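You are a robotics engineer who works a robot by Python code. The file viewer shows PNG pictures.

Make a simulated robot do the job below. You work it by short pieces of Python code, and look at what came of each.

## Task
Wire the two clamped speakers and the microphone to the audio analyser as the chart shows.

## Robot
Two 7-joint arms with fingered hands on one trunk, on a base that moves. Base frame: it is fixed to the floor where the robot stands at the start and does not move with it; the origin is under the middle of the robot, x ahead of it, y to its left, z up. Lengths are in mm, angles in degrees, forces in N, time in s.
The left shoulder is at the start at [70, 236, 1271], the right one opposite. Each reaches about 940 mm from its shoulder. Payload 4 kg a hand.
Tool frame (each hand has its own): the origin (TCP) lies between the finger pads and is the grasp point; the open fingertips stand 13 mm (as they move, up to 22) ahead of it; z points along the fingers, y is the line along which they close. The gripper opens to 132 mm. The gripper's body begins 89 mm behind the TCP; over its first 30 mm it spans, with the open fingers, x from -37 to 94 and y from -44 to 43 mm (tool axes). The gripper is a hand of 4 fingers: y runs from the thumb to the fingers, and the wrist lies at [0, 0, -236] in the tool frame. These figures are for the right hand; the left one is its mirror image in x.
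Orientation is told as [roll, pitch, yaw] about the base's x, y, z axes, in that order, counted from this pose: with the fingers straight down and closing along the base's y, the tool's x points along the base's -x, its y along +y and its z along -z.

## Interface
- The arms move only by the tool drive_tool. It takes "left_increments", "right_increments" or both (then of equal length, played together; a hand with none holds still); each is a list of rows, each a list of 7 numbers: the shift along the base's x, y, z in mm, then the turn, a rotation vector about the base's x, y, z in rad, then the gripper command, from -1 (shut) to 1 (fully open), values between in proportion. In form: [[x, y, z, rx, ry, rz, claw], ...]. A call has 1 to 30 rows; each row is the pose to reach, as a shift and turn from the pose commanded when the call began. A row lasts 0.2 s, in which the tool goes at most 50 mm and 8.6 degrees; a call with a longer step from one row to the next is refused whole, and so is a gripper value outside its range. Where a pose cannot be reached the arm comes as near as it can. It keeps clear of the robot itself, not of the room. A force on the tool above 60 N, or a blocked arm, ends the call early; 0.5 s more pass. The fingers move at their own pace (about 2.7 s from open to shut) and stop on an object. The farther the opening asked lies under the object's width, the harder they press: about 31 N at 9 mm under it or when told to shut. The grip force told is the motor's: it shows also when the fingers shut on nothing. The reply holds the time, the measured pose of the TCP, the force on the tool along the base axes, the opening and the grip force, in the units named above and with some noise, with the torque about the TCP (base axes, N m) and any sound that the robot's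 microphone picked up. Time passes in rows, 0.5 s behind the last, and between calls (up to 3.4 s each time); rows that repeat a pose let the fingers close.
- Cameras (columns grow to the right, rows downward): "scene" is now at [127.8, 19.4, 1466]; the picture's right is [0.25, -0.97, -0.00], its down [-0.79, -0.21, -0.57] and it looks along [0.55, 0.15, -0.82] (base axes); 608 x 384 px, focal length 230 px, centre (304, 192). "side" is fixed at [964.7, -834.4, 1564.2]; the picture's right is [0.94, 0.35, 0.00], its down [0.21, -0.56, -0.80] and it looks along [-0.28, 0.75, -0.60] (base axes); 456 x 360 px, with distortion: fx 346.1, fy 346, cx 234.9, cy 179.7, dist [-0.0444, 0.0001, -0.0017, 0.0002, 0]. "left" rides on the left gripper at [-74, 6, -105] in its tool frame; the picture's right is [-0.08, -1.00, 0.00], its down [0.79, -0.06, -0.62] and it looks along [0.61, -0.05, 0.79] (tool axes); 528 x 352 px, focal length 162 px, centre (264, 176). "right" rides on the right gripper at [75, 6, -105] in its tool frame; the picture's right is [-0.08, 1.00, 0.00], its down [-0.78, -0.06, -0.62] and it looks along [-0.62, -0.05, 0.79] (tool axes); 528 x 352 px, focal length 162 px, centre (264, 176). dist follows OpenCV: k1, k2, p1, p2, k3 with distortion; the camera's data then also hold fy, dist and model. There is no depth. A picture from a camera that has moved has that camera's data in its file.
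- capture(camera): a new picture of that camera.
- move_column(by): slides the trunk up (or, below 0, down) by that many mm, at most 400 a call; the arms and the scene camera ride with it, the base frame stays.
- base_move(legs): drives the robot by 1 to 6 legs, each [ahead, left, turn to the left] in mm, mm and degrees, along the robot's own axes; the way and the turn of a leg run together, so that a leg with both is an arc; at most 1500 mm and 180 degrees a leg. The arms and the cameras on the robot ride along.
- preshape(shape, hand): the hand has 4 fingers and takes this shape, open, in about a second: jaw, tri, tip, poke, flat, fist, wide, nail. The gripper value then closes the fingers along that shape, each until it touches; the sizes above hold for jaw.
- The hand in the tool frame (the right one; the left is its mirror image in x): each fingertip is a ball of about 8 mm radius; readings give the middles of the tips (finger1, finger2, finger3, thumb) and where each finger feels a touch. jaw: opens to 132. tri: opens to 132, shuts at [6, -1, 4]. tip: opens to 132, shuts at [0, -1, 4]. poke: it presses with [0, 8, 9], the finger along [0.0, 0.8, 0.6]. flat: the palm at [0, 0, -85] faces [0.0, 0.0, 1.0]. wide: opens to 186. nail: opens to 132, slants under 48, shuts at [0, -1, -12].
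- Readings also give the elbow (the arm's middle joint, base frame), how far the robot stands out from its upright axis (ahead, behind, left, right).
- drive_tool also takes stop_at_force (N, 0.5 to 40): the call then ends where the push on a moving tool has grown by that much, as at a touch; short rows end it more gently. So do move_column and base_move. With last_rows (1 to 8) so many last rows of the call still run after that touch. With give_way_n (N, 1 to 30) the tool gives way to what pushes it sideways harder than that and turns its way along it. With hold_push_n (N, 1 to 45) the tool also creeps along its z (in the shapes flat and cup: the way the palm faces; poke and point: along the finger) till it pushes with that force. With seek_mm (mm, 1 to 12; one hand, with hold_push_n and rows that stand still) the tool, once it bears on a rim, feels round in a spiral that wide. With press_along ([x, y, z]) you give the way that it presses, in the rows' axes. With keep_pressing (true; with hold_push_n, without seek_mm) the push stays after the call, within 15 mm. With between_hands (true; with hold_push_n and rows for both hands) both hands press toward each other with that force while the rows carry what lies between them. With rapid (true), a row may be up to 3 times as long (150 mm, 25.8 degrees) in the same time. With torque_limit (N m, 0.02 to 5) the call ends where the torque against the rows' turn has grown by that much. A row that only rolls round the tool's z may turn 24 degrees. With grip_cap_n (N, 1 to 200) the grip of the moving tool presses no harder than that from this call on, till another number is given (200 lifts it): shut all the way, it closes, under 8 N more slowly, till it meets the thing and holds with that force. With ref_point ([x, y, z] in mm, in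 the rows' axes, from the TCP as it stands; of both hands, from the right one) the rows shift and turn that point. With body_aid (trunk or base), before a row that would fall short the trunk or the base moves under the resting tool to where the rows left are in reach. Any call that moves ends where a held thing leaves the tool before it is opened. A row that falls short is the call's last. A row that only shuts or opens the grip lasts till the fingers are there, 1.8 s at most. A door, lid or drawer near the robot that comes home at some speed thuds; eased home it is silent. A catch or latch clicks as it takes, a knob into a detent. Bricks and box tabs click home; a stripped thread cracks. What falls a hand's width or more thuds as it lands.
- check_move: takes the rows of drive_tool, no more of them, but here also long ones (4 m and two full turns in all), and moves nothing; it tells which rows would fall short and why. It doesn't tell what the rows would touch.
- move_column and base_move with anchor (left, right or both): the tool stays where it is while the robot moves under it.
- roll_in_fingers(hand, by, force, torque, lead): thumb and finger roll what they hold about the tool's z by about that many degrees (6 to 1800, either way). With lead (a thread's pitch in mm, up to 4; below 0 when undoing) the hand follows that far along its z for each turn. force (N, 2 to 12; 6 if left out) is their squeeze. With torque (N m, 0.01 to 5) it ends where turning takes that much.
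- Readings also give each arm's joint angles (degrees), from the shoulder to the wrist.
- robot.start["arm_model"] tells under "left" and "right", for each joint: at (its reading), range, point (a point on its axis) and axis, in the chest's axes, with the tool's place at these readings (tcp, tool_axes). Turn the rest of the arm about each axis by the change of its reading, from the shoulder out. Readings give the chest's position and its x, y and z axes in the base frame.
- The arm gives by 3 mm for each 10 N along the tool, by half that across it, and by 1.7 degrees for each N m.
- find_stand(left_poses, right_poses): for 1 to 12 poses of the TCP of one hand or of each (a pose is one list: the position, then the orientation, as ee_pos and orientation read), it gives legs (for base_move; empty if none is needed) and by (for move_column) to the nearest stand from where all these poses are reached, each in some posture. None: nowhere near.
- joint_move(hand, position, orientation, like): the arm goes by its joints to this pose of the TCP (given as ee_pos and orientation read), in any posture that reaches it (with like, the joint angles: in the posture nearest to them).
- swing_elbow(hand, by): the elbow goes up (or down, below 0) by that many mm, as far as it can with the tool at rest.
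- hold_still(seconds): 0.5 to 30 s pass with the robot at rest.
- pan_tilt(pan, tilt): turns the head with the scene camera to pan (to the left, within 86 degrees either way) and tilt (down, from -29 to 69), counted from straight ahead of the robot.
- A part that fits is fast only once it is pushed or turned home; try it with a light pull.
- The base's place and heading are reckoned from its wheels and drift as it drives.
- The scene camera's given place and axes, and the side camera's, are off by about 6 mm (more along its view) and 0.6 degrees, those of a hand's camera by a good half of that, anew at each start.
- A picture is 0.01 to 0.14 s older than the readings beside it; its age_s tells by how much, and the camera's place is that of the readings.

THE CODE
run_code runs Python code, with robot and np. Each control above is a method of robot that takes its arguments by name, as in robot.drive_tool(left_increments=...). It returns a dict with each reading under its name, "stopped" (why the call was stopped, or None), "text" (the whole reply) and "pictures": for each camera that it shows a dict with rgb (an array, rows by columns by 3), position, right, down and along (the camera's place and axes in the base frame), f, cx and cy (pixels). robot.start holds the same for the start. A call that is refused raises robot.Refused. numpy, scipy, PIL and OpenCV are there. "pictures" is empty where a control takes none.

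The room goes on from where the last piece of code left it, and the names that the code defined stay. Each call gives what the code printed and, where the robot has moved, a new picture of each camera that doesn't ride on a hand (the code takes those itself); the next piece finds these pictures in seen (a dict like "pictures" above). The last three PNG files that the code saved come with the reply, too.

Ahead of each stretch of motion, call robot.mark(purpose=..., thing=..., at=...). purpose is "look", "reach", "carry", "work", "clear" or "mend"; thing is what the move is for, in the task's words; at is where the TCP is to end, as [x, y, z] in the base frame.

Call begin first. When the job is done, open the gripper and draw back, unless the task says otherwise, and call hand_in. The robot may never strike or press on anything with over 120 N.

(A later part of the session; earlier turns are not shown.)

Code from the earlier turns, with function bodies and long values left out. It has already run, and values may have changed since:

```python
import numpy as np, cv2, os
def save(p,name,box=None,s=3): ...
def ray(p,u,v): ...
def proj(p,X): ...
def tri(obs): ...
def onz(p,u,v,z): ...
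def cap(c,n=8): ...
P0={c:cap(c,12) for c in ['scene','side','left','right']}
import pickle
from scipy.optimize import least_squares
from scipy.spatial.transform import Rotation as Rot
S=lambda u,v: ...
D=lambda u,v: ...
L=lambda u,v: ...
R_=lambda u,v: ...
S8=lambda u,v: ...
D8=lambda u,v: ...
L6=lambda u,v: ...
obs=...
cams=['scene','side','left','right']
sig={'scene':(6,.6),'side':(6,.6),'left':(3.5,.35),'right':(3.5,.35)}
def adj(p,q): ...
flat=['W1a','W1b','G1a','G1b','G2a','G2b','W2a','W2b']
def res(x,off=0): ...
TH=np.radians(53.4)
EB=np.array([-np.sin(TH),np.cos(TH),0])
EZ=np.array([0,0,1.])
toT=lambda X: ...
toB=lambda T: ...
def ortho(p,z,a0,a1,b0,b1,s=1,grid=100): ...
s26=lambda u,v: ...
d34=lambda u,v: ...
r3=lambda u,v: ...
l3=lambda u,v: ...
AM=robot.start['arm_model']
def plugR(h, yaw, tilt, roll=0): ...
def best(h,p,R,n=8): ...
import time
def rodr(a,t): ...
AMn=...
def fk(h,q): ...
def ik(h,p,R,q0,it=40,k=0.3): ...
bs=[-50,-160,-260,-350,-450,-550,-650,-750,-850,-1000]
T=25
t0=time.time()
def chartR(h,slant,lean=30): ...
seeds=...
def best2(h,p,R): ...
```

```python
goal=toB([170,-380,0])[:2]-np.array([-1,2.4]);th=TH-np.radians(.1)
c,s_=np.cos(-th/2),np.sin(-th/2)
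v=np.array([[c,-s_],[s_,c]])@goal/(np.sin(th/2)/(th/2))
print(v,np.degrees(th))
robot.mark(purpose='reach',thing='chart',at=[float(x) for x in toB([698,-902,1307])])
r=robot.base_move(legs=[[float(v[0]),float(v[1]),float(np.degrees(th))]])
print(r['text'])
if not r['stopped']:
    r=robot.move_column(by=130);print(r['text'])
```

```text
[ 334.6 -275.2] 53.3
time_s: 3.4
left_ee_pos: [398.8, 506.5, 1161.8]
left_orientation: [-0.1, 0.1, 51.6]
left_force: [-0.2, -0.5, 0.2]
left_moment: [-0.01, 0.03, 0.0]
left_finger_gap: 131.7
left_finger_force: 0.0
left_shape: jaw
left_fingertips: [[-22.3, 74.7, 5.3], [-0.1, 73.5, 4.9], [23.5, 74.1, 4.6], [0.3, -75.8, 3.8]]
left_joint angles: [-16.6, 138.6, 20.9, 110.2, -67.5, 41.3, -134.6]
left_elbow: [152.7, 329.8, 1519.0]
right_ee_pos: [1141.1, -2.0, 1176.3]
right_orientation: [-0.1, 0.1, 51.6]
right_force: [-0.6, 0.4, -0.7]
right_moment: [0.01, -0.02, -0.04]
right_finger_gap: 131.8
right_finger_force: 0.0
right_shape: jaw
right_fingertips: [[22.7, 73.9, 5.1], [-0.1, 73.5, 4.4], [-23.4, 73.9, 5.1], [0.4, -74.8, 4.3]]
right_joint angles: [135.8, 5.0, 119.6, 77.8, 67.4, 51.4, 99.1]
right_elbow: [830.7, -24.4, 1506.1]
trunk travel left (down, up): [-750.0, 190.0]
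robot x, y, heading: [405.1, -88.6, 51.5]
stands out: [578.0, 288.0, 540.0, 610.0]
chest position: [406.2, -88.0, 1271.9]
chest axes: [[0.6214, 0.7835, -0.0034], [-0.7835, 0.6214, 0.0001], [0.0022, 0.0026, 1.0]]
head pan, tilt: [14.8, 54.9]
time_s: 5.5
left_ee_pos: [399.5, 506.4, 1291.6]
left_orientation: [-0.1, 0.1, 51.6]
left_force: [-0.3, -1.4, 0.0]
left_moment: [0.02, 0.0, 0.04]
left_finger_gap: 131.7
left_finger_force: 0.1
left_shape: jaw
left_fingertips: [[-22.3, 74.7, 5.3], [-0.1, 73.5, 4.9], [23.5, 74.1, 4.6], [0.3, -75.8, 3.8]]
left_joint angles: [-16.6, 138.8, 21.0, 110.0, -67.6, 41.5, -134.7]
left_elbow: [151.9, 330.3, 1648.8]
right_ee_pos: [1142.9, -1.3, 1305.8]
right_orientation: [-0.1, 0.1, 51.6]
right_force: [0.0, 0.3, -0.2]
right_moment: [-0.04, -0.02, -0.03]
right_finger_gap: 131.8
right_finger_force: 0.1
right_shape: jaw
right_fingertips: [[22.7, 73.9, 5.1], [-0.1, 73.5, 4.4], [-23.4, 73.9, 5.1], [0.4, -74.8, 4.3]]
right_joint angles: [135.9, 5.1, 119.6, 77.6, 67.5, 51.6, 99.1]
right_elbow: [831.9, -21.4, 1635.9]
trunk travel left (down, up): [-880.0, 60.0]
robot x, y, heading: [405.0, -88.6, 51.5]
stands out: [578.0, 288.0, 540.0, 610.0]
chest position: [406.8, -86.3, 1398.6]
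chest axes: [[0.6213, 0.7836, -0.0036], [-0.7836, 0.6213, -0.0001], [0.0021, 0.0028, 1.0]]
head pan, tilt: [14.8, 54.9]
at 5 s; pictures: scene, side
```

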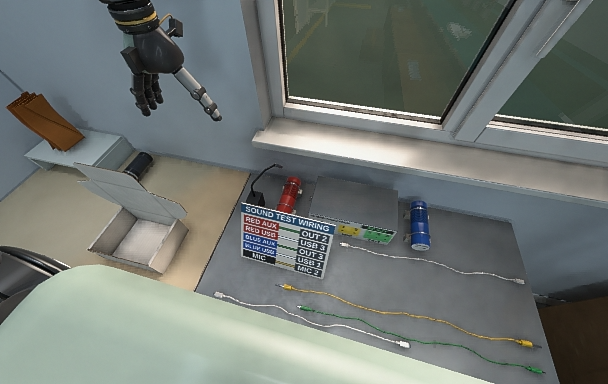

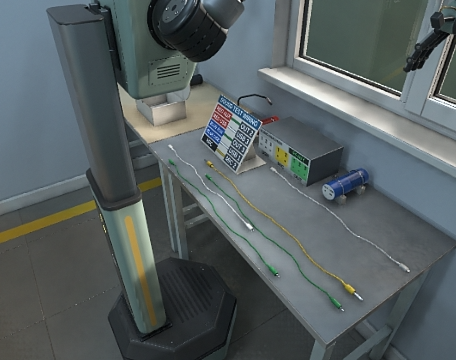

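```python
P1={c:cap(c,10) for c in ['scene','side','left','right']}
pickle.dump(P1,open('P1.pkl','wb'))
save(P1['scene'],'a.png',(200,150,560,384),4.5)
save(P1['left'],'b.png',None,3)
save(P1['right'],'c.png',None,3)
for c in P1: print(c,{k:v for k,v in P1[c].items() if k not in('rgb','rgbf')})
```

```text
scene {'position': array([ 468.3,   21.8, 1593.9]), 'right': array([ 0.9, -0.4, -0. ]), 'down': array([-0.3, -0.8, -0.6]), 'along': array([ 0.2,  0.5, -0.8]), 'f': 229.7, 'cx': 304.0, 'cy': 192.0, 'age_s': 0.053}
side {'position': array([ 964.7, -834.4, 1564.2]), 'right': array([0.9, 0.3, 0. ]), 'down': array([ 0.2, -0.6, -0.8]), 'along': array([-0.3,  0.7, -0.6]), 'f': 346.1, 'cx': 234.9, 'cy': 179.7, 'fy': 346.0, 'dist': array([-0.,  0., -0.,  0.,  0.]), 'model': 'radial', 'age_s': 0.03}
left {'position': array([ 439.4,  569.2, 1396.9]), 'right': array([ 0.8, -0.6,  0. ]), 'down': array([-0.4, -0.7,  0.6]), 'along': array([-0.3, -0.5, -0.8]), 'f': 162.3, 'cx': 264.0, 'cy': 176.0, 'age_s': 0.03}
right {'position': array([1090.7,  -54.1, 1411.5]), 'right': array([-0.7,  0.7, -0. ]), 'down': array([0.5, 0.6, 0.6]), 'along': array([ 0.4,  0.4, -0.8]), 'f': 162.3, 'cx': 264.0, 'cy': 176.0, 'age_s': 0.025}
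at 5 s; pictures: a.png, b.png, c.png
```

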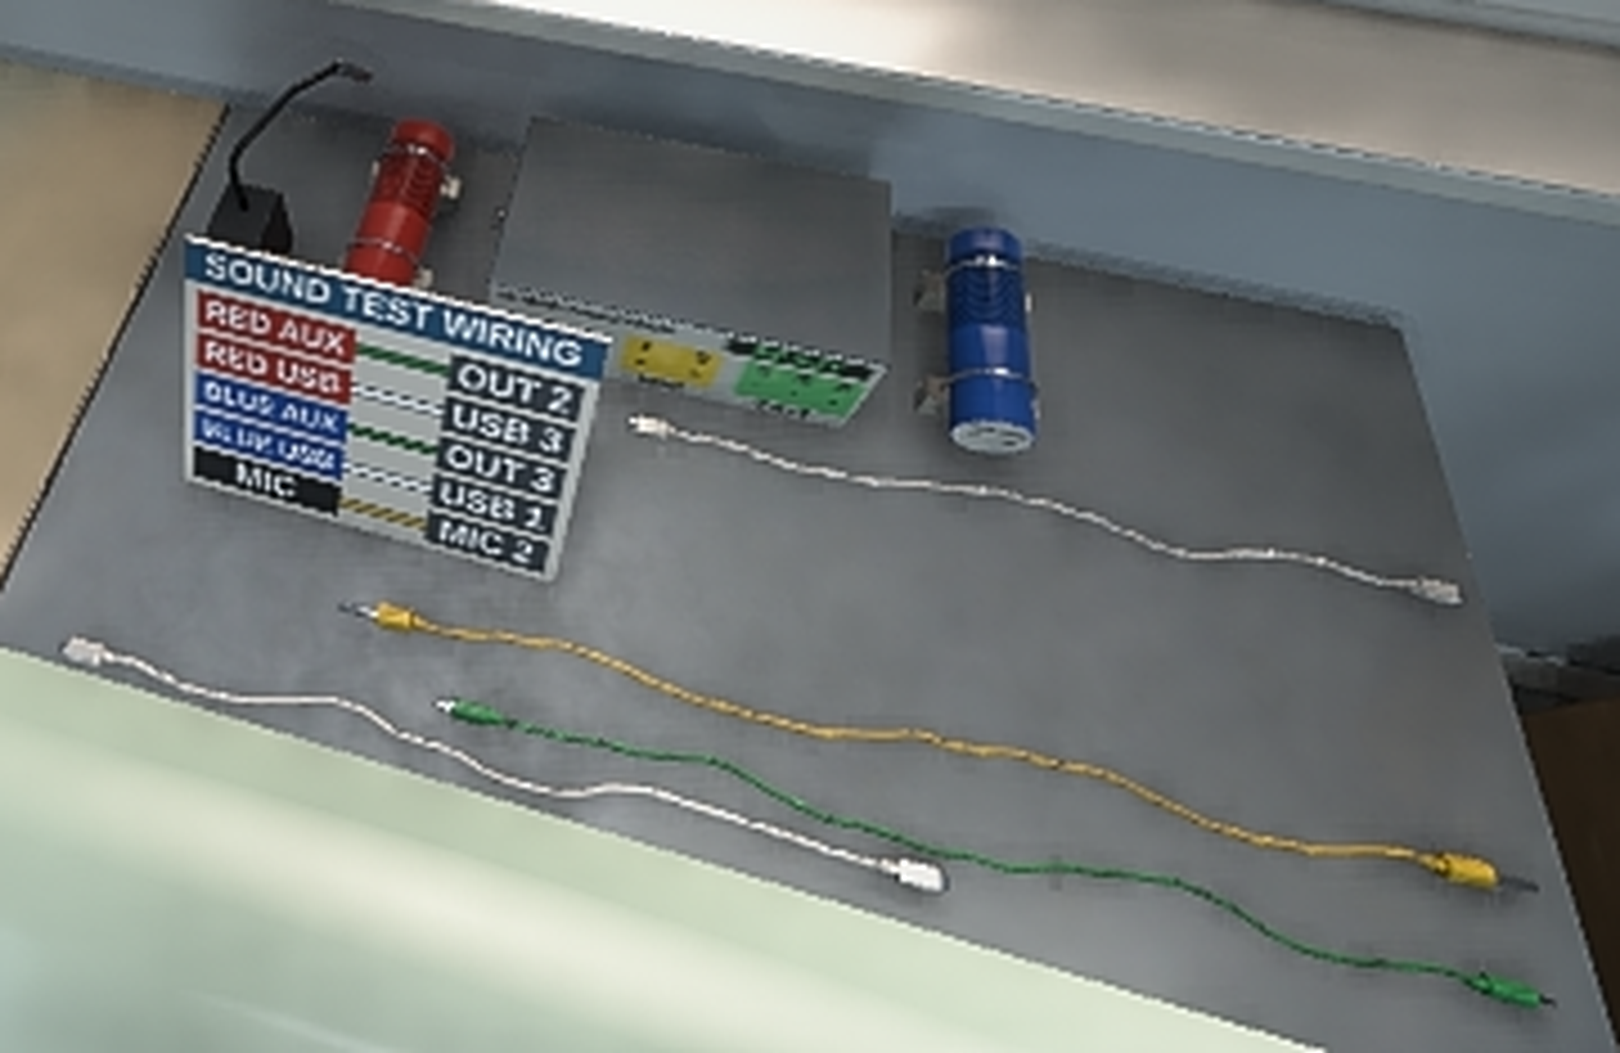

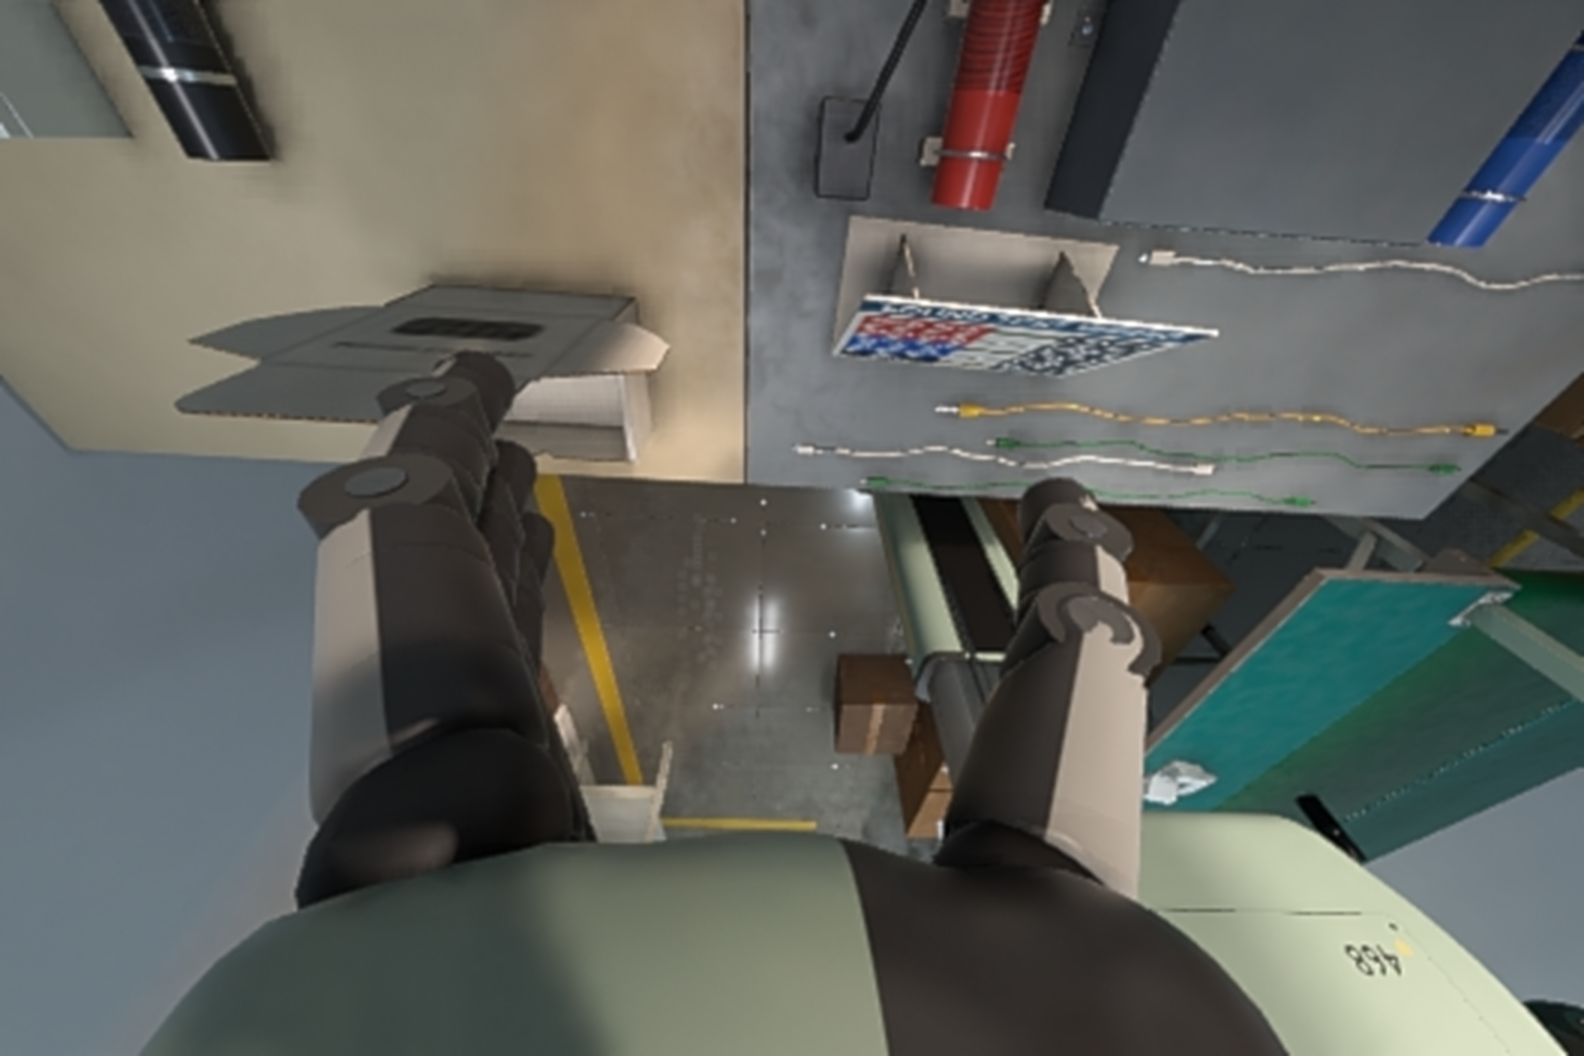

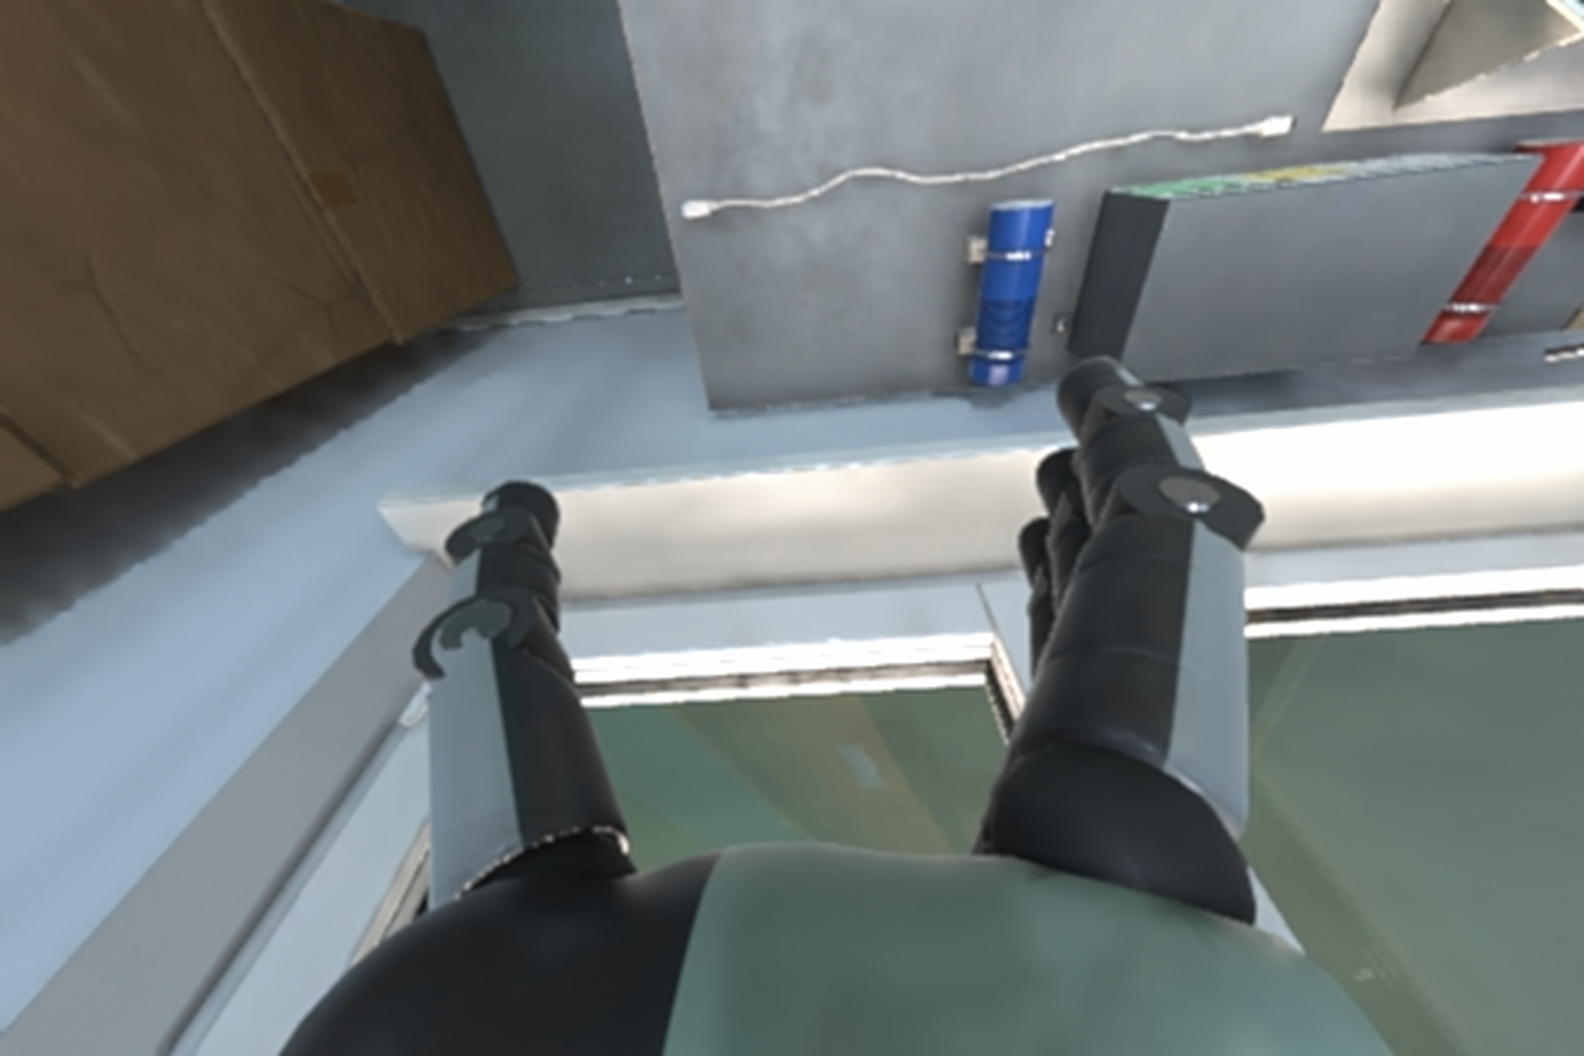

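```python
import json
VIEW={}   # name -> (camera kind, picture, epoch)
for c in cams: VIEW['0'+c]=(c,P0[c],0)
for c in ['scene','left','right']: VIEW['1'+c]=(c,P1[c],1)
OBS={k:[('0'+c,u+.5,v+.5) for c,u,v in o] for k,o in obs.items()}
OBS['G2a']=OBS['G2a'][:3]
def add(view,box,s,**kw):
    for k,(u,v) in kw.items(): OBS.setdefault(k,[]).append((view,box[0]+u/s,box[1]+v/s))
add('1scene',(200,150),4.5,W1a=(85,652),W1b=(920,874),G2a=(478,713),G2b=(1512,991),Ya=(396,616),Yb=(1468,870),W2a=(652,427),W2b=(1438,591),chartBL=(184,482),chartBR=(553,581),chartTL=(187,235),chartTR=(612,341),redTR=(355,326),micBR=(338,515),out2TL=(451,353),anTFR=(888,365),anTBR=(891,184),anTBL=(533,116),anBFR=(842,426),anTFL=(490,290),blueface=(992,437),mictip=(369,76),micstalk=(243,207),tabBR=(1400,327))
add('1left',(0,0),3,W1a=(806,449),W1b=(1203,469),G1a=(877,483),G1b=(1297,501),G2a=(1006,442),G2b=(1443,468),Ya=(969,410),Yb=(1480,430),W2a=(1160,258),chartBL=(834,354),chartTL=(864,296),chartTR=(1218,332),anTFL=(1100,218),anBFL=(1046,207),tabFR=(1422,519),micstalk=(851,137),standBL=(850,216),standBR=(1119,245),micTFL=(814,197))
add('1right',(0,0),3,W2a=(1275,126),W2b=(698,209),anTFR=(1169,198),anBFR=(1106,190),anTFL=(1540,154),anTBL=(1412,357),standBR=(1323,130),tabBR=(710,410),mictip=(1547,355))
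add('0side',(190,85),8,anTFL=(556,343),standBR=(612,628))
add('0left',(100,0),6,standBL=(735,528))
OBS.pop('anBFL')
def camadj(p,q):
    C=np.stack([p['right'],p['down'],p['along']],1);U,_,Vt=np.linalg.svd(C);C=U@Vt
    C2=C@Rot.from_rotvec(np.radians(q[3:6])).as_matrix()
    p=dict(p);p['position']=p['position']+C@q[:3];p['right'],p['down'],p['along']=C2.T
    return p
def drift(p,d):
    Rz=rodr(EZ,np.radians(d[2]));c0=np.array([405,-88.6,0]);p=dict(p)
    p['position']=Rz@(p['position']-c0)+c0+[d[0],d[1],0]
    for k in['right','down','along']:p[k]=Rz@p[k]
    return p
def views(x):
    V={}
    for n,(c,p,e) in VIEW.items():
        i=cams.index(c);p=camadj(p,x[6*i:6*i+6])
        V[n]=drift(p,x[24:27]) if e==0 else p
    return V
names=list(OBS)
V=views(np.zeros(28))
X0=np.array([tri([(V[n],u,v) for n,u,v in OBS[k]])[0] for k in names])
def res(x):
    V=views(x);X=x[28:].reshape(-1,3);r=[]
    for i,c in enumerate(cams): r+=list(x[6*i:6*i+3]/sig[c][0]/np.array([.7,.7,1.3]))+list(x[6*i+3:6*i+6]/sig[c][1])
    r+=list(x[24:27]/[20,20,2])
    for k,Xk in zip(names,X):
        for n,u,v in OBS[k]: r+=list((proj(V[n],Xk)-[u,v])/.5)
        if k in flat: r.append((Xk[2]-x[27]-5)/1.5)
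        if k in['chartBL','chartBR','anBFR','tabFR','tabBR']: r.append((Xk[2]-x[27]-1)/1.5)
    return np.array(r)
s=least_squares(res,np.r_[np.zeros(27),776,X0.ravel()],loss='soft_l1')
print(s.cost,np.round(s.x[:24].reshape(4,6),2).tolist(),np.round(s.x[24:28],2).tolist())
CAL={c:s.x[6*i:6*i+6].copy() for i,c in enumerate(cams)};DR=s.x[24:27].copy()
V=views(s.x);XX=dict(zip(names,s.x[28:].reshape(-1,3)))
for a_,b_ in [('anTBL','anTBR'),('anTFL','anTFR'),('micTFL','blueface'),('tabBR','tabFR')]:
    d=XX[a_]-XX[b_];print(np.degrees(np.arctan2(d[1],d[0])))
for k in names: print(k,toT(XX[k]),[np.round(np.linalg.norm(proj(V[n],XX[k])-[u,v]),1) for n,u,v in OBS[k]].__repr__().replace('np.float64',''))
```

```text
56.194327631758 [[-3.39, 4.82, 4.97, -0.09, 0.1, 0.08], [1.48, 0.56, -1.4, 0.34, 0.15, -0.17], [0.92, 0.01, -1.94, -0.09, 0.41, -0.11], [0.21, 0.32, -1.91, -0.06, -0.47, 0.02]] [3.7, 1.88, -1.16, 781.17]
142.73095737907664
142.8192183540661
142.68403424159732
52.934750774344494
W1a [381.5 -56.8 785.7] [(0.4), (0.3), (0.3), (0.2), (0.5)]
W1b [ 377.2 -639.4  786.4] [(0.5), (0.2), (0.2), (0.4), (0.1)]
G1a [ 332.4 -168.3  786.4] [(0.5), (0.1), (0.3), (1.0)]
G1b [ 329.8 -819.   786.1] [(0.1), (0.2), (0.4)]
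G2a [ 404.4 -337.5  786. ] [(0.4), (0.2), (0.6), (1.4), (0.6)]
G2b [ 396.3 -992.4  786.3] [(0.7), (0.1), (0.2), (0.2), (0.1)]
Ya [ 452.5 -269.3  789.5] [(0.6), (0.4), (0.3), (0.4), (0.2)]
Yb [ 458.2 -984.6  789.2] [(0.1), (0.3), (0.6), (0.3), (0.4)]
W2a [ 642.2 -434.5  785.3] [(0.8), (0.2), (0.5), (0.1), (0.4), (0.6)]
W2b [  644.8 -1019.8   785.8] [(0.5), (0.2), (0.4), (0.3)]
chartBL [515.2 -79.4 784.3] [(0.4), (0.9), (0.8), (0.2), (0.5)]
chartBR [ 501.9 -378.3  782.6] [(0.4), (1.0), (0.7), (1.1)]
chartTL [628.  -80.9 974.4] [(0.2), (0.2), (0.2), (0.3), (0.9)]
chartTR [ 614.5 -382.5  975.2] [(0.2), (1.3), (0.8), (0.3)]
redTR [ 599.3 -210.7  942.2] [(0.2), (0.2), (0.2), (0.7)]
micBR [ 514.9 -207.1  790.5] [(0.1), (0.2), (0.0), (0.1)]
out2TL [ 598.  -279.2  940.6] [(0.2), (0.2), (0.1), (0.3)]
anTFR [ 678.3 -585.6  897.1] [(0.2), (0.6), (0.4), (0.1), (0.6)]
anTBR [ 846.4 -588.9  893.8] [(1.0), (0.8), (1.5), (0.2)]
anTBL [ 849.9 -288.8  897.1] [(0.3), (0.3), (0.5), (0.5)]
anBFR [ 678.1 -585.6  783.1] [(0.4), (0.3), (0.4), (0.1), (0.2)]
blueface [ 675.8 -687.   825. ] [(0.2), (0.4), (0.4), (0.4)]
mictip [ 867.2 -139.1  888.6] [(0.8), (0.2), (0.2), (0.5)]
micTFL [683.8 -43.5 858.7] [(0.3), (0.3), (1.7)]
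micstalk [727.3 -66.5 859.8] [(0.3), (0.2), (0.2), (0.4)]
tabFR [  299.8 -1052.1   780.7] [(0.3), (1.8), (0.2)]
mic2 [ 678.9 -458.7  823.6] [(0.1), (0.1)]
out1 [ 676.7 -508.   824.9] [(0.1), (0.1)]
out3 [ 677.8 -566.6  823.2] [(0.2), (0.2)]
anTFL [ 681.3 -289.6  894.1] [(1.2), (1.0), (0.3), (0.7)]
tabBR [  877.1 -1056.8   782. ] [(0.3), (0.4)]
standBL [662.9 -83.2 776.3] [(0.2), (0.2)]
standBR [ 651.5 -383.7  781.2] [(0.2), (0.3), (0.4)]
at 5 s; pictures: none, as the robot has not moved
```

```python
from scipy.spatial.transform import Slerp
TH=np.radians(52.8)
EA=np.array([np.cos(TH),np.sin(TH),0]);EB=np.array([-np.sin(TH),np.cos(TH),0])
RT=np.stack([EA,EB,EZ],1)
ZT=781.
for k in names: print(k,toT(XX[k]),end='; ')
R0=np.diag([-1.,1,-1])
LAST=dict(r)
def cur(h,rd=None):
    rd=rd or LAST
    return toT(np.array(rd[h+'_ee_pos'])),RT.T@Rot.from_euler('xyz',rd[h+'_orientation'],degrees=True).as_matrix()@R0
def eul(RTab): return [float(x) for x in Rot.from_matrix(RT@RTab@R0).as_euler('xyz',degrees=True)]
def bpos(p): return [round(float(x),1) for x in toB(p)]
def rel(p0,Rs,p,R,g):
    return [float(x) for x in np.r_[toB(np.array(p)-p0),toB(Rot.from_matrix(R@Rs.T).as_rotvec()),g]]
def chk(h,wps,rd=None):
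    p0,Rs=cur(h,rd)
    return robot.check_move(**{h+'_increments':[rel(p0,Rs,p,R,0) for p,R in wps]})['text']
print()
print(cur('left'),cur('right'))
gc=(toT(XX['chartTL'])+toT(XX['chartTR']))/2;print(gc)
Rr=chartR('right',-40,30)
print(chk('right',[((660,-320,1080),Rr),((604,-224,950),Rr),((604,-224,1090),Rr),((785,-430,1090),Rr)]))
Rl=chartR('left',40,30)
print(chk('left',[((660,-120,1080),Rl),((604,-224,950),Rl),((604,-224,1090),Rl),((785,-430,1090),Rl)]))
pl,Rl0=cur('left')
print(chk('left',[((640,-20,1240),rodr(EZ,np.pi/2)@Rl0),((640,-50,1180),rodr(EZ,np.pi)@Rl0),((660,-120,1080),Rl),((604,-224,950),Rl),((604,-224,1090),Rl),((785,-430,1090),Rl)]))
```

```text
W1a [382.  -52.8 785.7]; W1b [ 383.9 -635.4  786.4]; G1a [ 334.1 -164.9  786.4]; G1b [ 338.4 -815.5  786.1]; G2a [ 408.  -333.3  786. ]; G2b [ 406.7 -988.2  786.3]; Ya [ 455.2 -264.5  789.5]; Yb [ 468.4 -979.8  789.2]; W2a [ 646.7 -427.8  785.3]; W2b [  655.4 -1013.    785.8]; chartBL [516.  -74.  784.3]; chartBR [ 505.8 -373.   782.6]; chartTL [628.9 -74.4 974.4]; chartTR [ 618.5 -376.   975.2]; redTR [ 601.5 -204.4  942.2]; micBR [ 517.  -201.7  790.5]; out2TL [ 600.9 -272.9  940.6]; anTFR [ 684.4 -578.4  897.1]; anTBR [ 852.5 -580.   893.8]; anTBL [ 852.9 -279.9  897.1]; anBFR [ 684.2 -578.5  783.1]; blueface [ 683.  -679.9  825. ]; mictip [ 868.6 -130.   888.6]; micTFL [684.3 -36.4 858.7]; micstalk [727.9 -58.8 859.8]; tabFR [  310.8 -1048.9   780.7]; mic2 [ 683.7 -451.6  823.6]; out1 [ 681.9 -500.9  824.9]; out3 [ 683.7 -559.5  823.2]; anTFL [ 684.3 -282.4  894.1]; tabBR [  888.1 -1047.5   782. ]; standBL [663.7 -76.3 776.3]; standBR [ 655.5 -376.8  781.2]; 
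(array([ 644.9,  -12. , 1291.6]), array([[-1.,  0., -0.],
       [ 0.,  1., -0.],
       [ 0., -0., -1.]])) (array([ 690. , -911.1, 1305.8]), array([[-1.,  0., -0.],
       [ 0.,  1., -0.],
       [ 0., -0., -1.]]))
[ 623.7 -225.2  974.8]
right hand would fall short: row 1, 2, 3, 4 (row 1: joint 3, 7 at its end (1 is at the shoulder); short by 340.0 mm and 58.0 degrees; another posture of the arm reaches the last pose; with body_aid the robot looks for a place from which the rows are in reach)
right fingertips at the last pose, as now bent (base frame): [[840.0, 432.0, 1064.0], [850.0, 415.0, 1051.0], [860.0, 399.0, 1038.0], [773.0, 313.0, 1126.0]]
left hand would fall short: row 2, 3, 4 (row 2: joint 1, 2, 7 at its end (1 is at the shoulder); short by 132.0 mm and 1.0 degrees; another posture of the arm reaches the last pose; with body_aid the robot looks for a place from which the rows are in reach)
left fingertips at the last pose, as now bent (base frame): [[874.0, 407.0, 1064.0], [856.0, 412.0, 1051.0], [837.0, 417.0, 1039.0], [777.0, 309.0, 1127.0]]
left hand would fall short: row 4, 5, 6 (row 4: joint 1, 2, 7 at its end (1 is at the shoulder); short by 133.0 mm and 1.0 degrees; another posture of the arm reaches the last pose; with body_aid the robot looks for a place from which the rows are in reach)
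left fingertips at the last pose, as now bent (base frame): [[874.0, 407.0, 1064.0], [856.0, 412.0, 1051.0], [837.0, 417.0, 1039.0], [777.0, 309.0, 1127.0]]
at 5 s; pictures: scene, side
```

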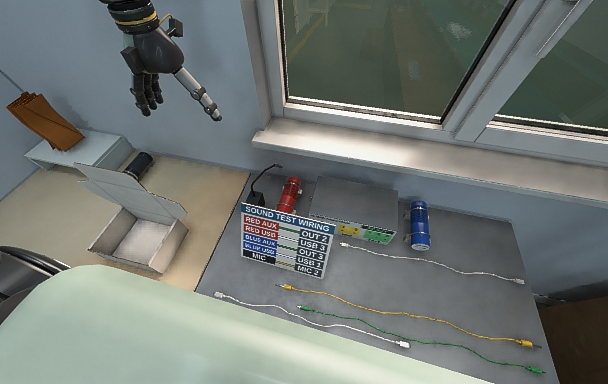

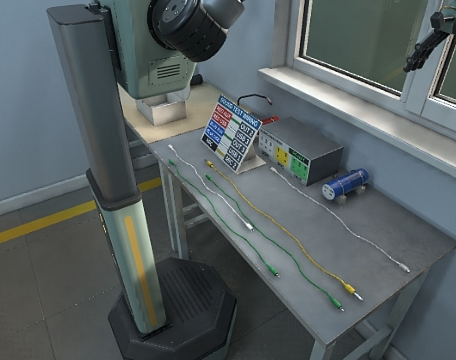

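```python
def chest(rd=None):
    rd=rd or LAST
    return toT(np.array(rd['chest position'])),RT.T@np.array(rd['chest axes']).T
def fkT(h,q,rd=None):
    c,C=chest(rd);p,R,pts,_=fk(h,q);return C@p+c,C@R,pts@C.T+c
def ikT(h,p,R,q0,rd=None,**k):
    c,C=chest(rd);return ik(h,C.T@(np.array(p)-c),C.T@R,q0,**k)
q0=np.array(LAST['left_joint angles'])
print(fkT('left',q0)[0],cur('left')[0])
yawc=np.arctan2(-(628.9-618.5),301.6)   # chart's turn in the table frame
Rc=rodr(EZ,yawc)
Rl=Rc@chartR('left',40,30.5)
uc=Rc@np.array([np.sin(np.radians(30.5)),0,np.cos(np.radians(30.5))]);nc=Rc@np.array([np.cos(np.radians(30.5)),0,-np.sin(np.radians(30.5))])
print(np.degrees(yawc),Rl.round(2).tolist())
G=gc-28*uc+1.5*nc   # middle of the tips
Gt=G-Rl[:,2]*4.5
pre=Gt-Rl[:,2]*170+[-25,0,0]
q1,e,m=ikT('left',pre,Rl,[69,44,-102,78,-58,39,136]);print(pre,q1,e,m)
for t in np.linspace(0,1,11):
    p,R,pts=fkT('left',q0+(q1-q0)*t);print(round(t,1),p,R[:,2].round(2).tolist(),'elbow',pts[3],'wrist',pts[5])
```

```text
[ 642.5  -11.  1293.9] [ 644.9  -12.  1291.6]
-1.9749340108819722 [[-0.3, 0.86, -0.41], [0.78, -0.03, -0.63], [-0.55, -0.51, -0.66]]
[ 657.4 -115.  1065.1] [  95.8   47.7 -121.3   73.8  -71.4   59.5  123.9] 9.490380758953232e-10 12.570259933248437
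0.0 [ 642.5  -11.  1293.9] [0.0, 0.0, -1.0] elbow [ 357.7   75.9 1648. ] wrist [ 642.2  -11.1 1530.3]
0.1 [ 622.5   60.2 1292.6] [0.05, -0.14, -0.99] elbow [ 305.7  121.6 1619.6] wrist [ 610.2   94.2 1526.3]
0.2 [ 598.9  103.7 1265.7] [0.1, -0.31, -0.95] elbow [ 267.7  158.6 1574.3] wrist [ 574.8  176.8 1489.3]
0.3 [ 582.8  116.3 1221.4] [0.14, -0.48, -0.87] elbow [ 248.6  185.3 1518.6] wrist [ 550.7  228.9 1426.7]
0.4 [ 579.    99.4 1171.2] [0.14, -0.63, -0.77] elbow [ 250.9  201.  1460.5] wrist [ 546.5  247.9 1352.2]
0.5 [ 585.8   59.4 1125.8] [0.1, -0.75, -0.66] elbow [ 273.7  205.5 1408.2] wrist [ 563.2  236.5 1280.7]
0.6 [ 598.1    6.3 1091.5] [0.01, -0.83, -0.56] elbow [ 313.2  199.1 1369.1] wrist [ 595.6  202.  1224.2]
0.7 [ 611.   -47.9 1069.6] [-0.11, -0.86, -0.51] elbow [ 363.4  183.  1348.3] wrist [ 636.   154.6 1189.1]
0.8 [ 623.   -91.7 1058.2] [-0.23, -0.83, -0.5] elbow [ 417.2  158.6 1348.4] wrist [ 678.   105.1 1177.2]
0.9 [ 636.8 -115.7 1055.9] [-0.34, -0.76, -0.56] elbow [ 467.2  127.5 1369.2] wrist [ 718.    62.8 1187.9]
1.0 [ 657.5 -115.  1065. ] [-0.41, -0.63, -0.66] elbow [ 507.    91.3 1408.2] wrist [ 754.6   33.7 1221. ]
at 5 s; pictures: none, as the robot has not moved
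```

```python
save(P1['scene'],'a.png',(60,140,260,300),6)
save(P0['side'],'b.png',(120,10,220,140),8)
```

```text
at 5 s; pictures: a.png, b.png
```

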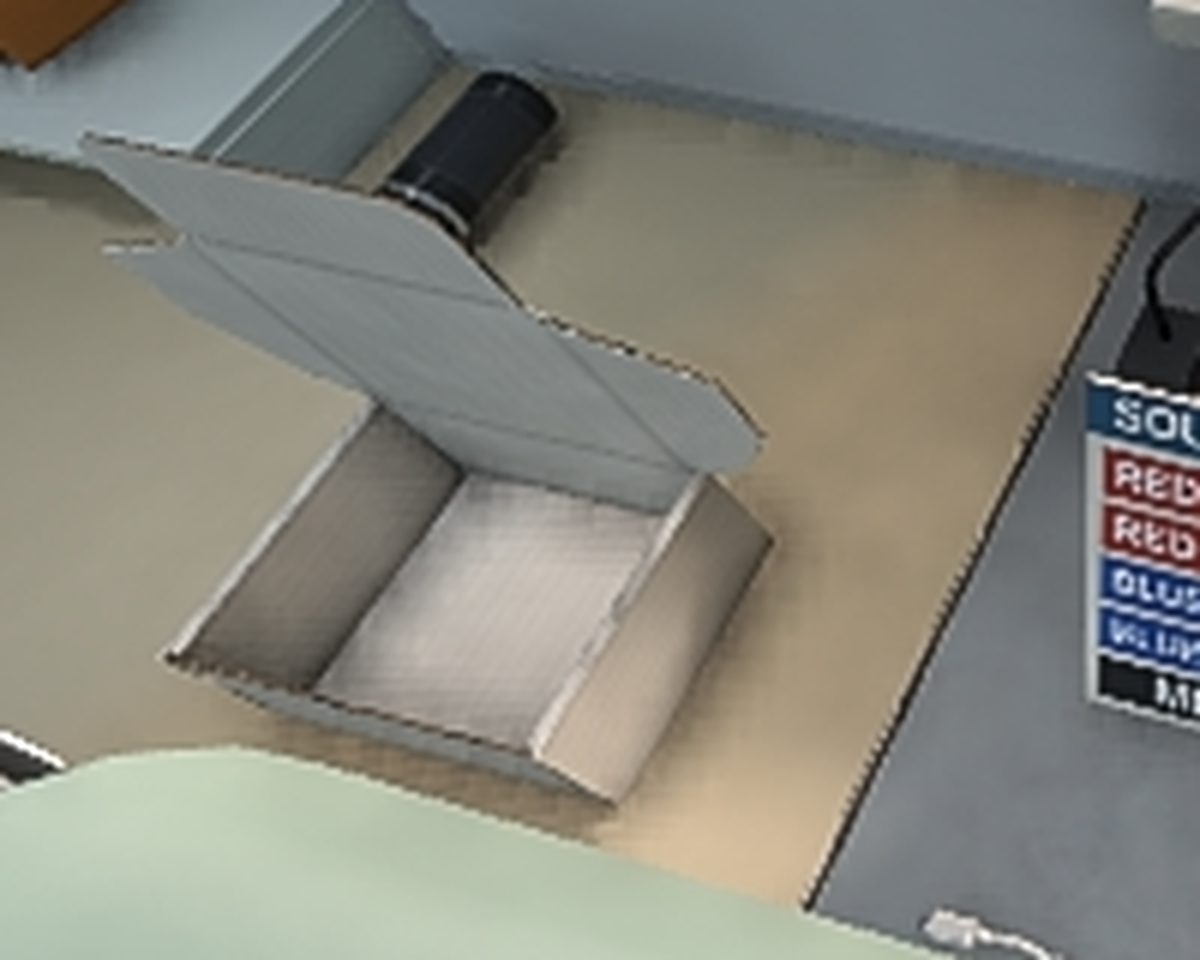

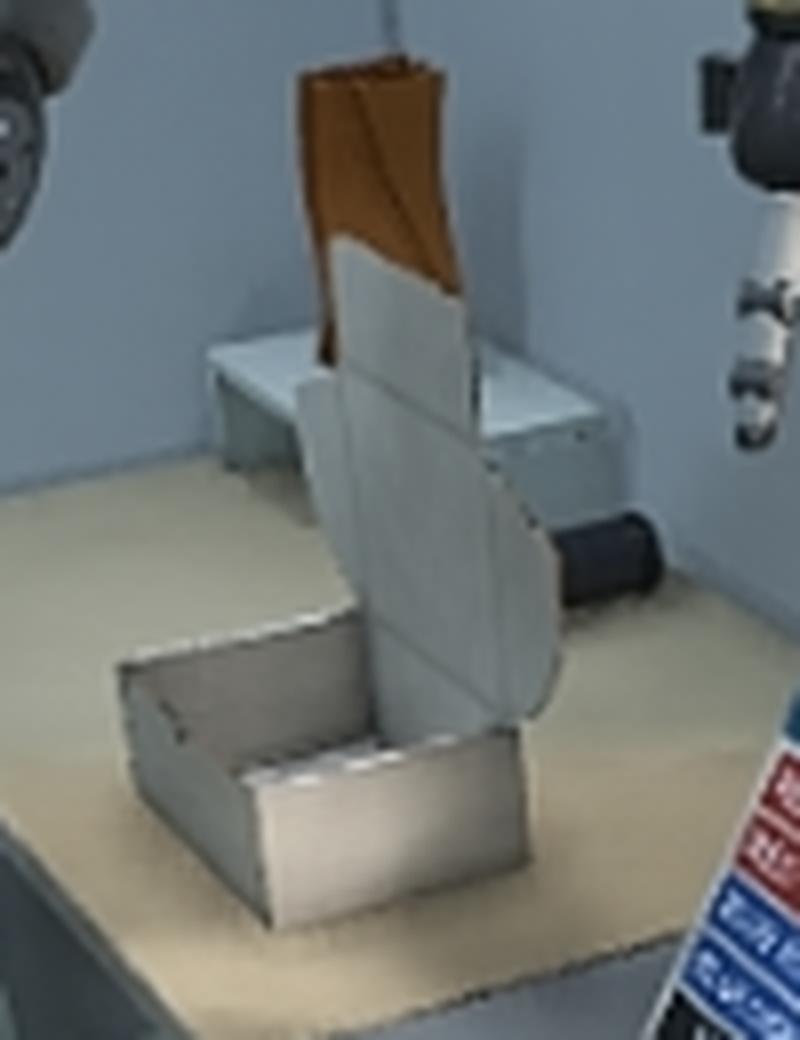

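```python
sa=lambda u,v:(V['1scene'],60+u/6,140+v/6);sb=lambda u,v:(V['0side'],120+u/8,10+v/8)
for o in [[sa(82,135),sb(335,235)],[sa(420,210),sb(462,298)],[sa(520,305),sb(478,440)],[sa(715,380),sb(555,550)],[sa(765,440),sb(562,650)],[sa(772,542),sb(532,860)]]:
    X,e=tri(o);print(toT(X),e)
def handpts(h,op=1):
    sx=1 if h=='right' else -1
    P_=[[x,y,z] for x in(-35,35) for y in(-85,82) for z in(13,-20)]+[[x,y,z] for x in(-40,40) for y in(-46,46) for z in(-89,-138,-236)]+[[sx*94,y,z] for y in(-10,22) for z in(-89,-125)]
    return np.array(P_,float)
for t in np.linspace(0,1,11):
    p,R,pts=fkT('left',q0+(q1-q0)*t);H=handpts('left')@R.T+p
    m=H[:,1]>150
    print(round(t,1),'lowest',H[:,2].min().round(),'lowest beyond b150',H[m][H[m][:,2].argmin()] if m.any() else None,'max a',H[:,0].max().round())
```

```text
[ 564.9  355.6 1117.3] [1.0, 1.0]
[ 558.1  167.4 1125.4] [0.5, 0.5]
[ 563.9  175.2 1043.4] [0.7, 0.7]
[ 565.6   90.4 1004.8] [0.2, 0.2]
[564.6  89.  946.9] [0.2, 0.2]
[566.3 158.7 785.5] [0.5, 0.5]
0.0 lowest 1281.0 lowest beyond b150 None max a 737.0
0.1 lowest 1266.0 lowest beyond b150 [ 675.4  153.8 1408.3] max a 704.0
0.2 lowest 1230.0 lowest beyond b150 [ 526.8  159.6 1260.8] max a 691.0
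0.3 lowest 1190.0 lowest beyond b150 [ 653.6  167.2 1189.5] max a 675.0
0.4 lowest 1109.0 lowest beyond b150 [ 610.8  160.9 1109.4] max a 663.0
0.5 lowest 1048.0 lowest beyond b150 [ 549.5  159.7 1141.6] max a 641.0
0.6 lowest 1009.0 lowest beyond b150 [ 625.3  151.  1124.6] max a 651.0
0.7 lowest 989.0 lowest beyond b150 [ 638.3  185.  1136.3] max a 696.0
0.8 lowest 1000.0 lowest beyond b150 None max a 735.0
0.9 lowest 1007.0 lowest beyond b150 None max a 763.0
1.0 lowest 995.0 lowest beyond b150 None max a 806.0
at 5 s; pictures: none, as the robot has not moved
```

```python
lid=np.array([[562,b,z] for b in range(160,380,20) for z in range(800,1130,20)]+[[565,b,z] for b in (90,120) for z in range(880,1030,20)]+[[562,165,1127]],float)
def handcloud(h):
    sx=1 if h=='right' else -1
    P_=[[x,y,z] for x in(-35,0,35) for y,z in[(-85,10),(82,10),(-70,-35),(70,-35),(-55,-65),(55,-65)]]+[[x,y,z] for x in(-40,0,40) for y in(-46,0,46) for z in(-89,-138,-190,-236)]+[[sx*94,y,z] for y in(-10,22) for z in(-89,-125)]
    return np.array(P_,float)
from scipy.spatial.distance import cdist
for pre in [(660,-230,1120),(660,-260,1150),(640,-260,1170),(670,-200,1150)]:
    q1,e,m=ikT('left',pre,Rl,[69,44,-102,78,-58,39,136]);d=[];lo=[];ma=[]
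    for t in np.linspace(0,1,21):
        p,R,pts=fkT('left',q0+(q1-q0)*t);H=handcloud('left')@R.T+p
        d.append(cdist(H,lid).min());lo.append(H[:,2].min());ma.append(H[:,0].max())
    print(pre,q1,round(e,1),round(m),'lid',round(min(d)),'low',round(min(lo)),'a',round(max(ma)))
```

```text
(660, -230, 1120) [  93.    46.1 -103.4   86.2  -69.1   50.8  145.6] 0.0 15 lid 57 low 1044 a 809
(660, -260, 1150) [ 93.7  44.6 -99.   88.7 -69.6  50.  151.4] 0.0 14 lid 72 low 1066 a 809
(640, -260, 1170) [ 94.4  48.1 -96.1  94.9 -69.8  49.1 155.5] 0.0 14 lid 79 low 1084 a 789
(670, -200, 1150) [ 101.    46.2 -111.3   83.6  -70.5   57.4  141.8] 0.0 14 lid 57 low 1058 a 819
at 5 s; pictures: none, as the robot has not moved
```

```python
def show(rd,hs=('left','right'),tips=False):
    for h in hs:
        p,R=cur(h,rd)
        print(h,'t',rd['time_s'],'pos',p,'F',toT(np.array(rd[h+'_force'])),'M',np.round(toT(np.array(rd[h+'_moment'])),2).tolist(),'gap',rd[h+'_finger_gap'],'ff',rd[h+'_finger_force'],'q',np.round(rd[h+'_joint angles']).astype(int).tolist())
        if tips: print('  tips',rd[h+'_fingertips'])
    std=('time_s','left_ee','left_ori','left_force','left_mom','left_finger_','left_shape','left_fingertips','left_joint','left_elbow','right_ee','right_ori','right_force','right_mom','right_finger_','right_shape','right_fingertips','right_joint','right_elbow','trunk travel','robot x','stands out','chest','head pan')
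    ex=[l for l in rd['text'].split('\n') if not l.startswith(std)]
    if ex or rd['stopped']: print('  >>',rd['stopped'],'|',' | '.join(ex))
def upd(rd):
    global LAST
    LAST=rd;return rd
pre=np.array([660,-260,1150.])
q1,e,m=ikT('left',pre,Rl,[69,44,-102,78,-58,39,136])
robot.mark(purpose='reach',thing='chart',at=bpos(Gt))
r=upd(robot.joint_move(hand='left',position=bpos(pre),orientation=eul(Rl),like=[float(x) for x in q1]))
show(r)
Rp=chartR('left',40,30.5)
print(chk('left',[(Gt,Rl),(Gt+[-10,-20,135],Rl),(Gt+[178,-200,135],Rp),(Gt+[178,-200,116],Rp)]))
PL=cap('left',4);save(PL,'a.png',None,3)
```

```text
left t 12.6 pos [ 660.4 -259.2 1149.3] F [-0.4  0.3  0.3] M [-0.01, 0.01, 0.02] gap 131.7 ff 0.0 q [91, 45, -94, 89, -73, 48, 150]
right t 12.6 pos [ 689.1 -910.2 1306.6] F [ 0.4 -0.7  0. ] M [0.0, 0.0, -0.05] gap 131.8 ff 0.1 q [136, 5, 120, 78, 68, 52, 99]
every row is in reach
left fingertips at the last pose, as now bent (base frame): [[873.0, 416.0, 1041.0], [855.0, 421.0, 1029.0], [836.0, 426.0, 1016.0], [776.0, 319.0, 1106.0]]
at 13 s; pictures: scene, side, a.png
```

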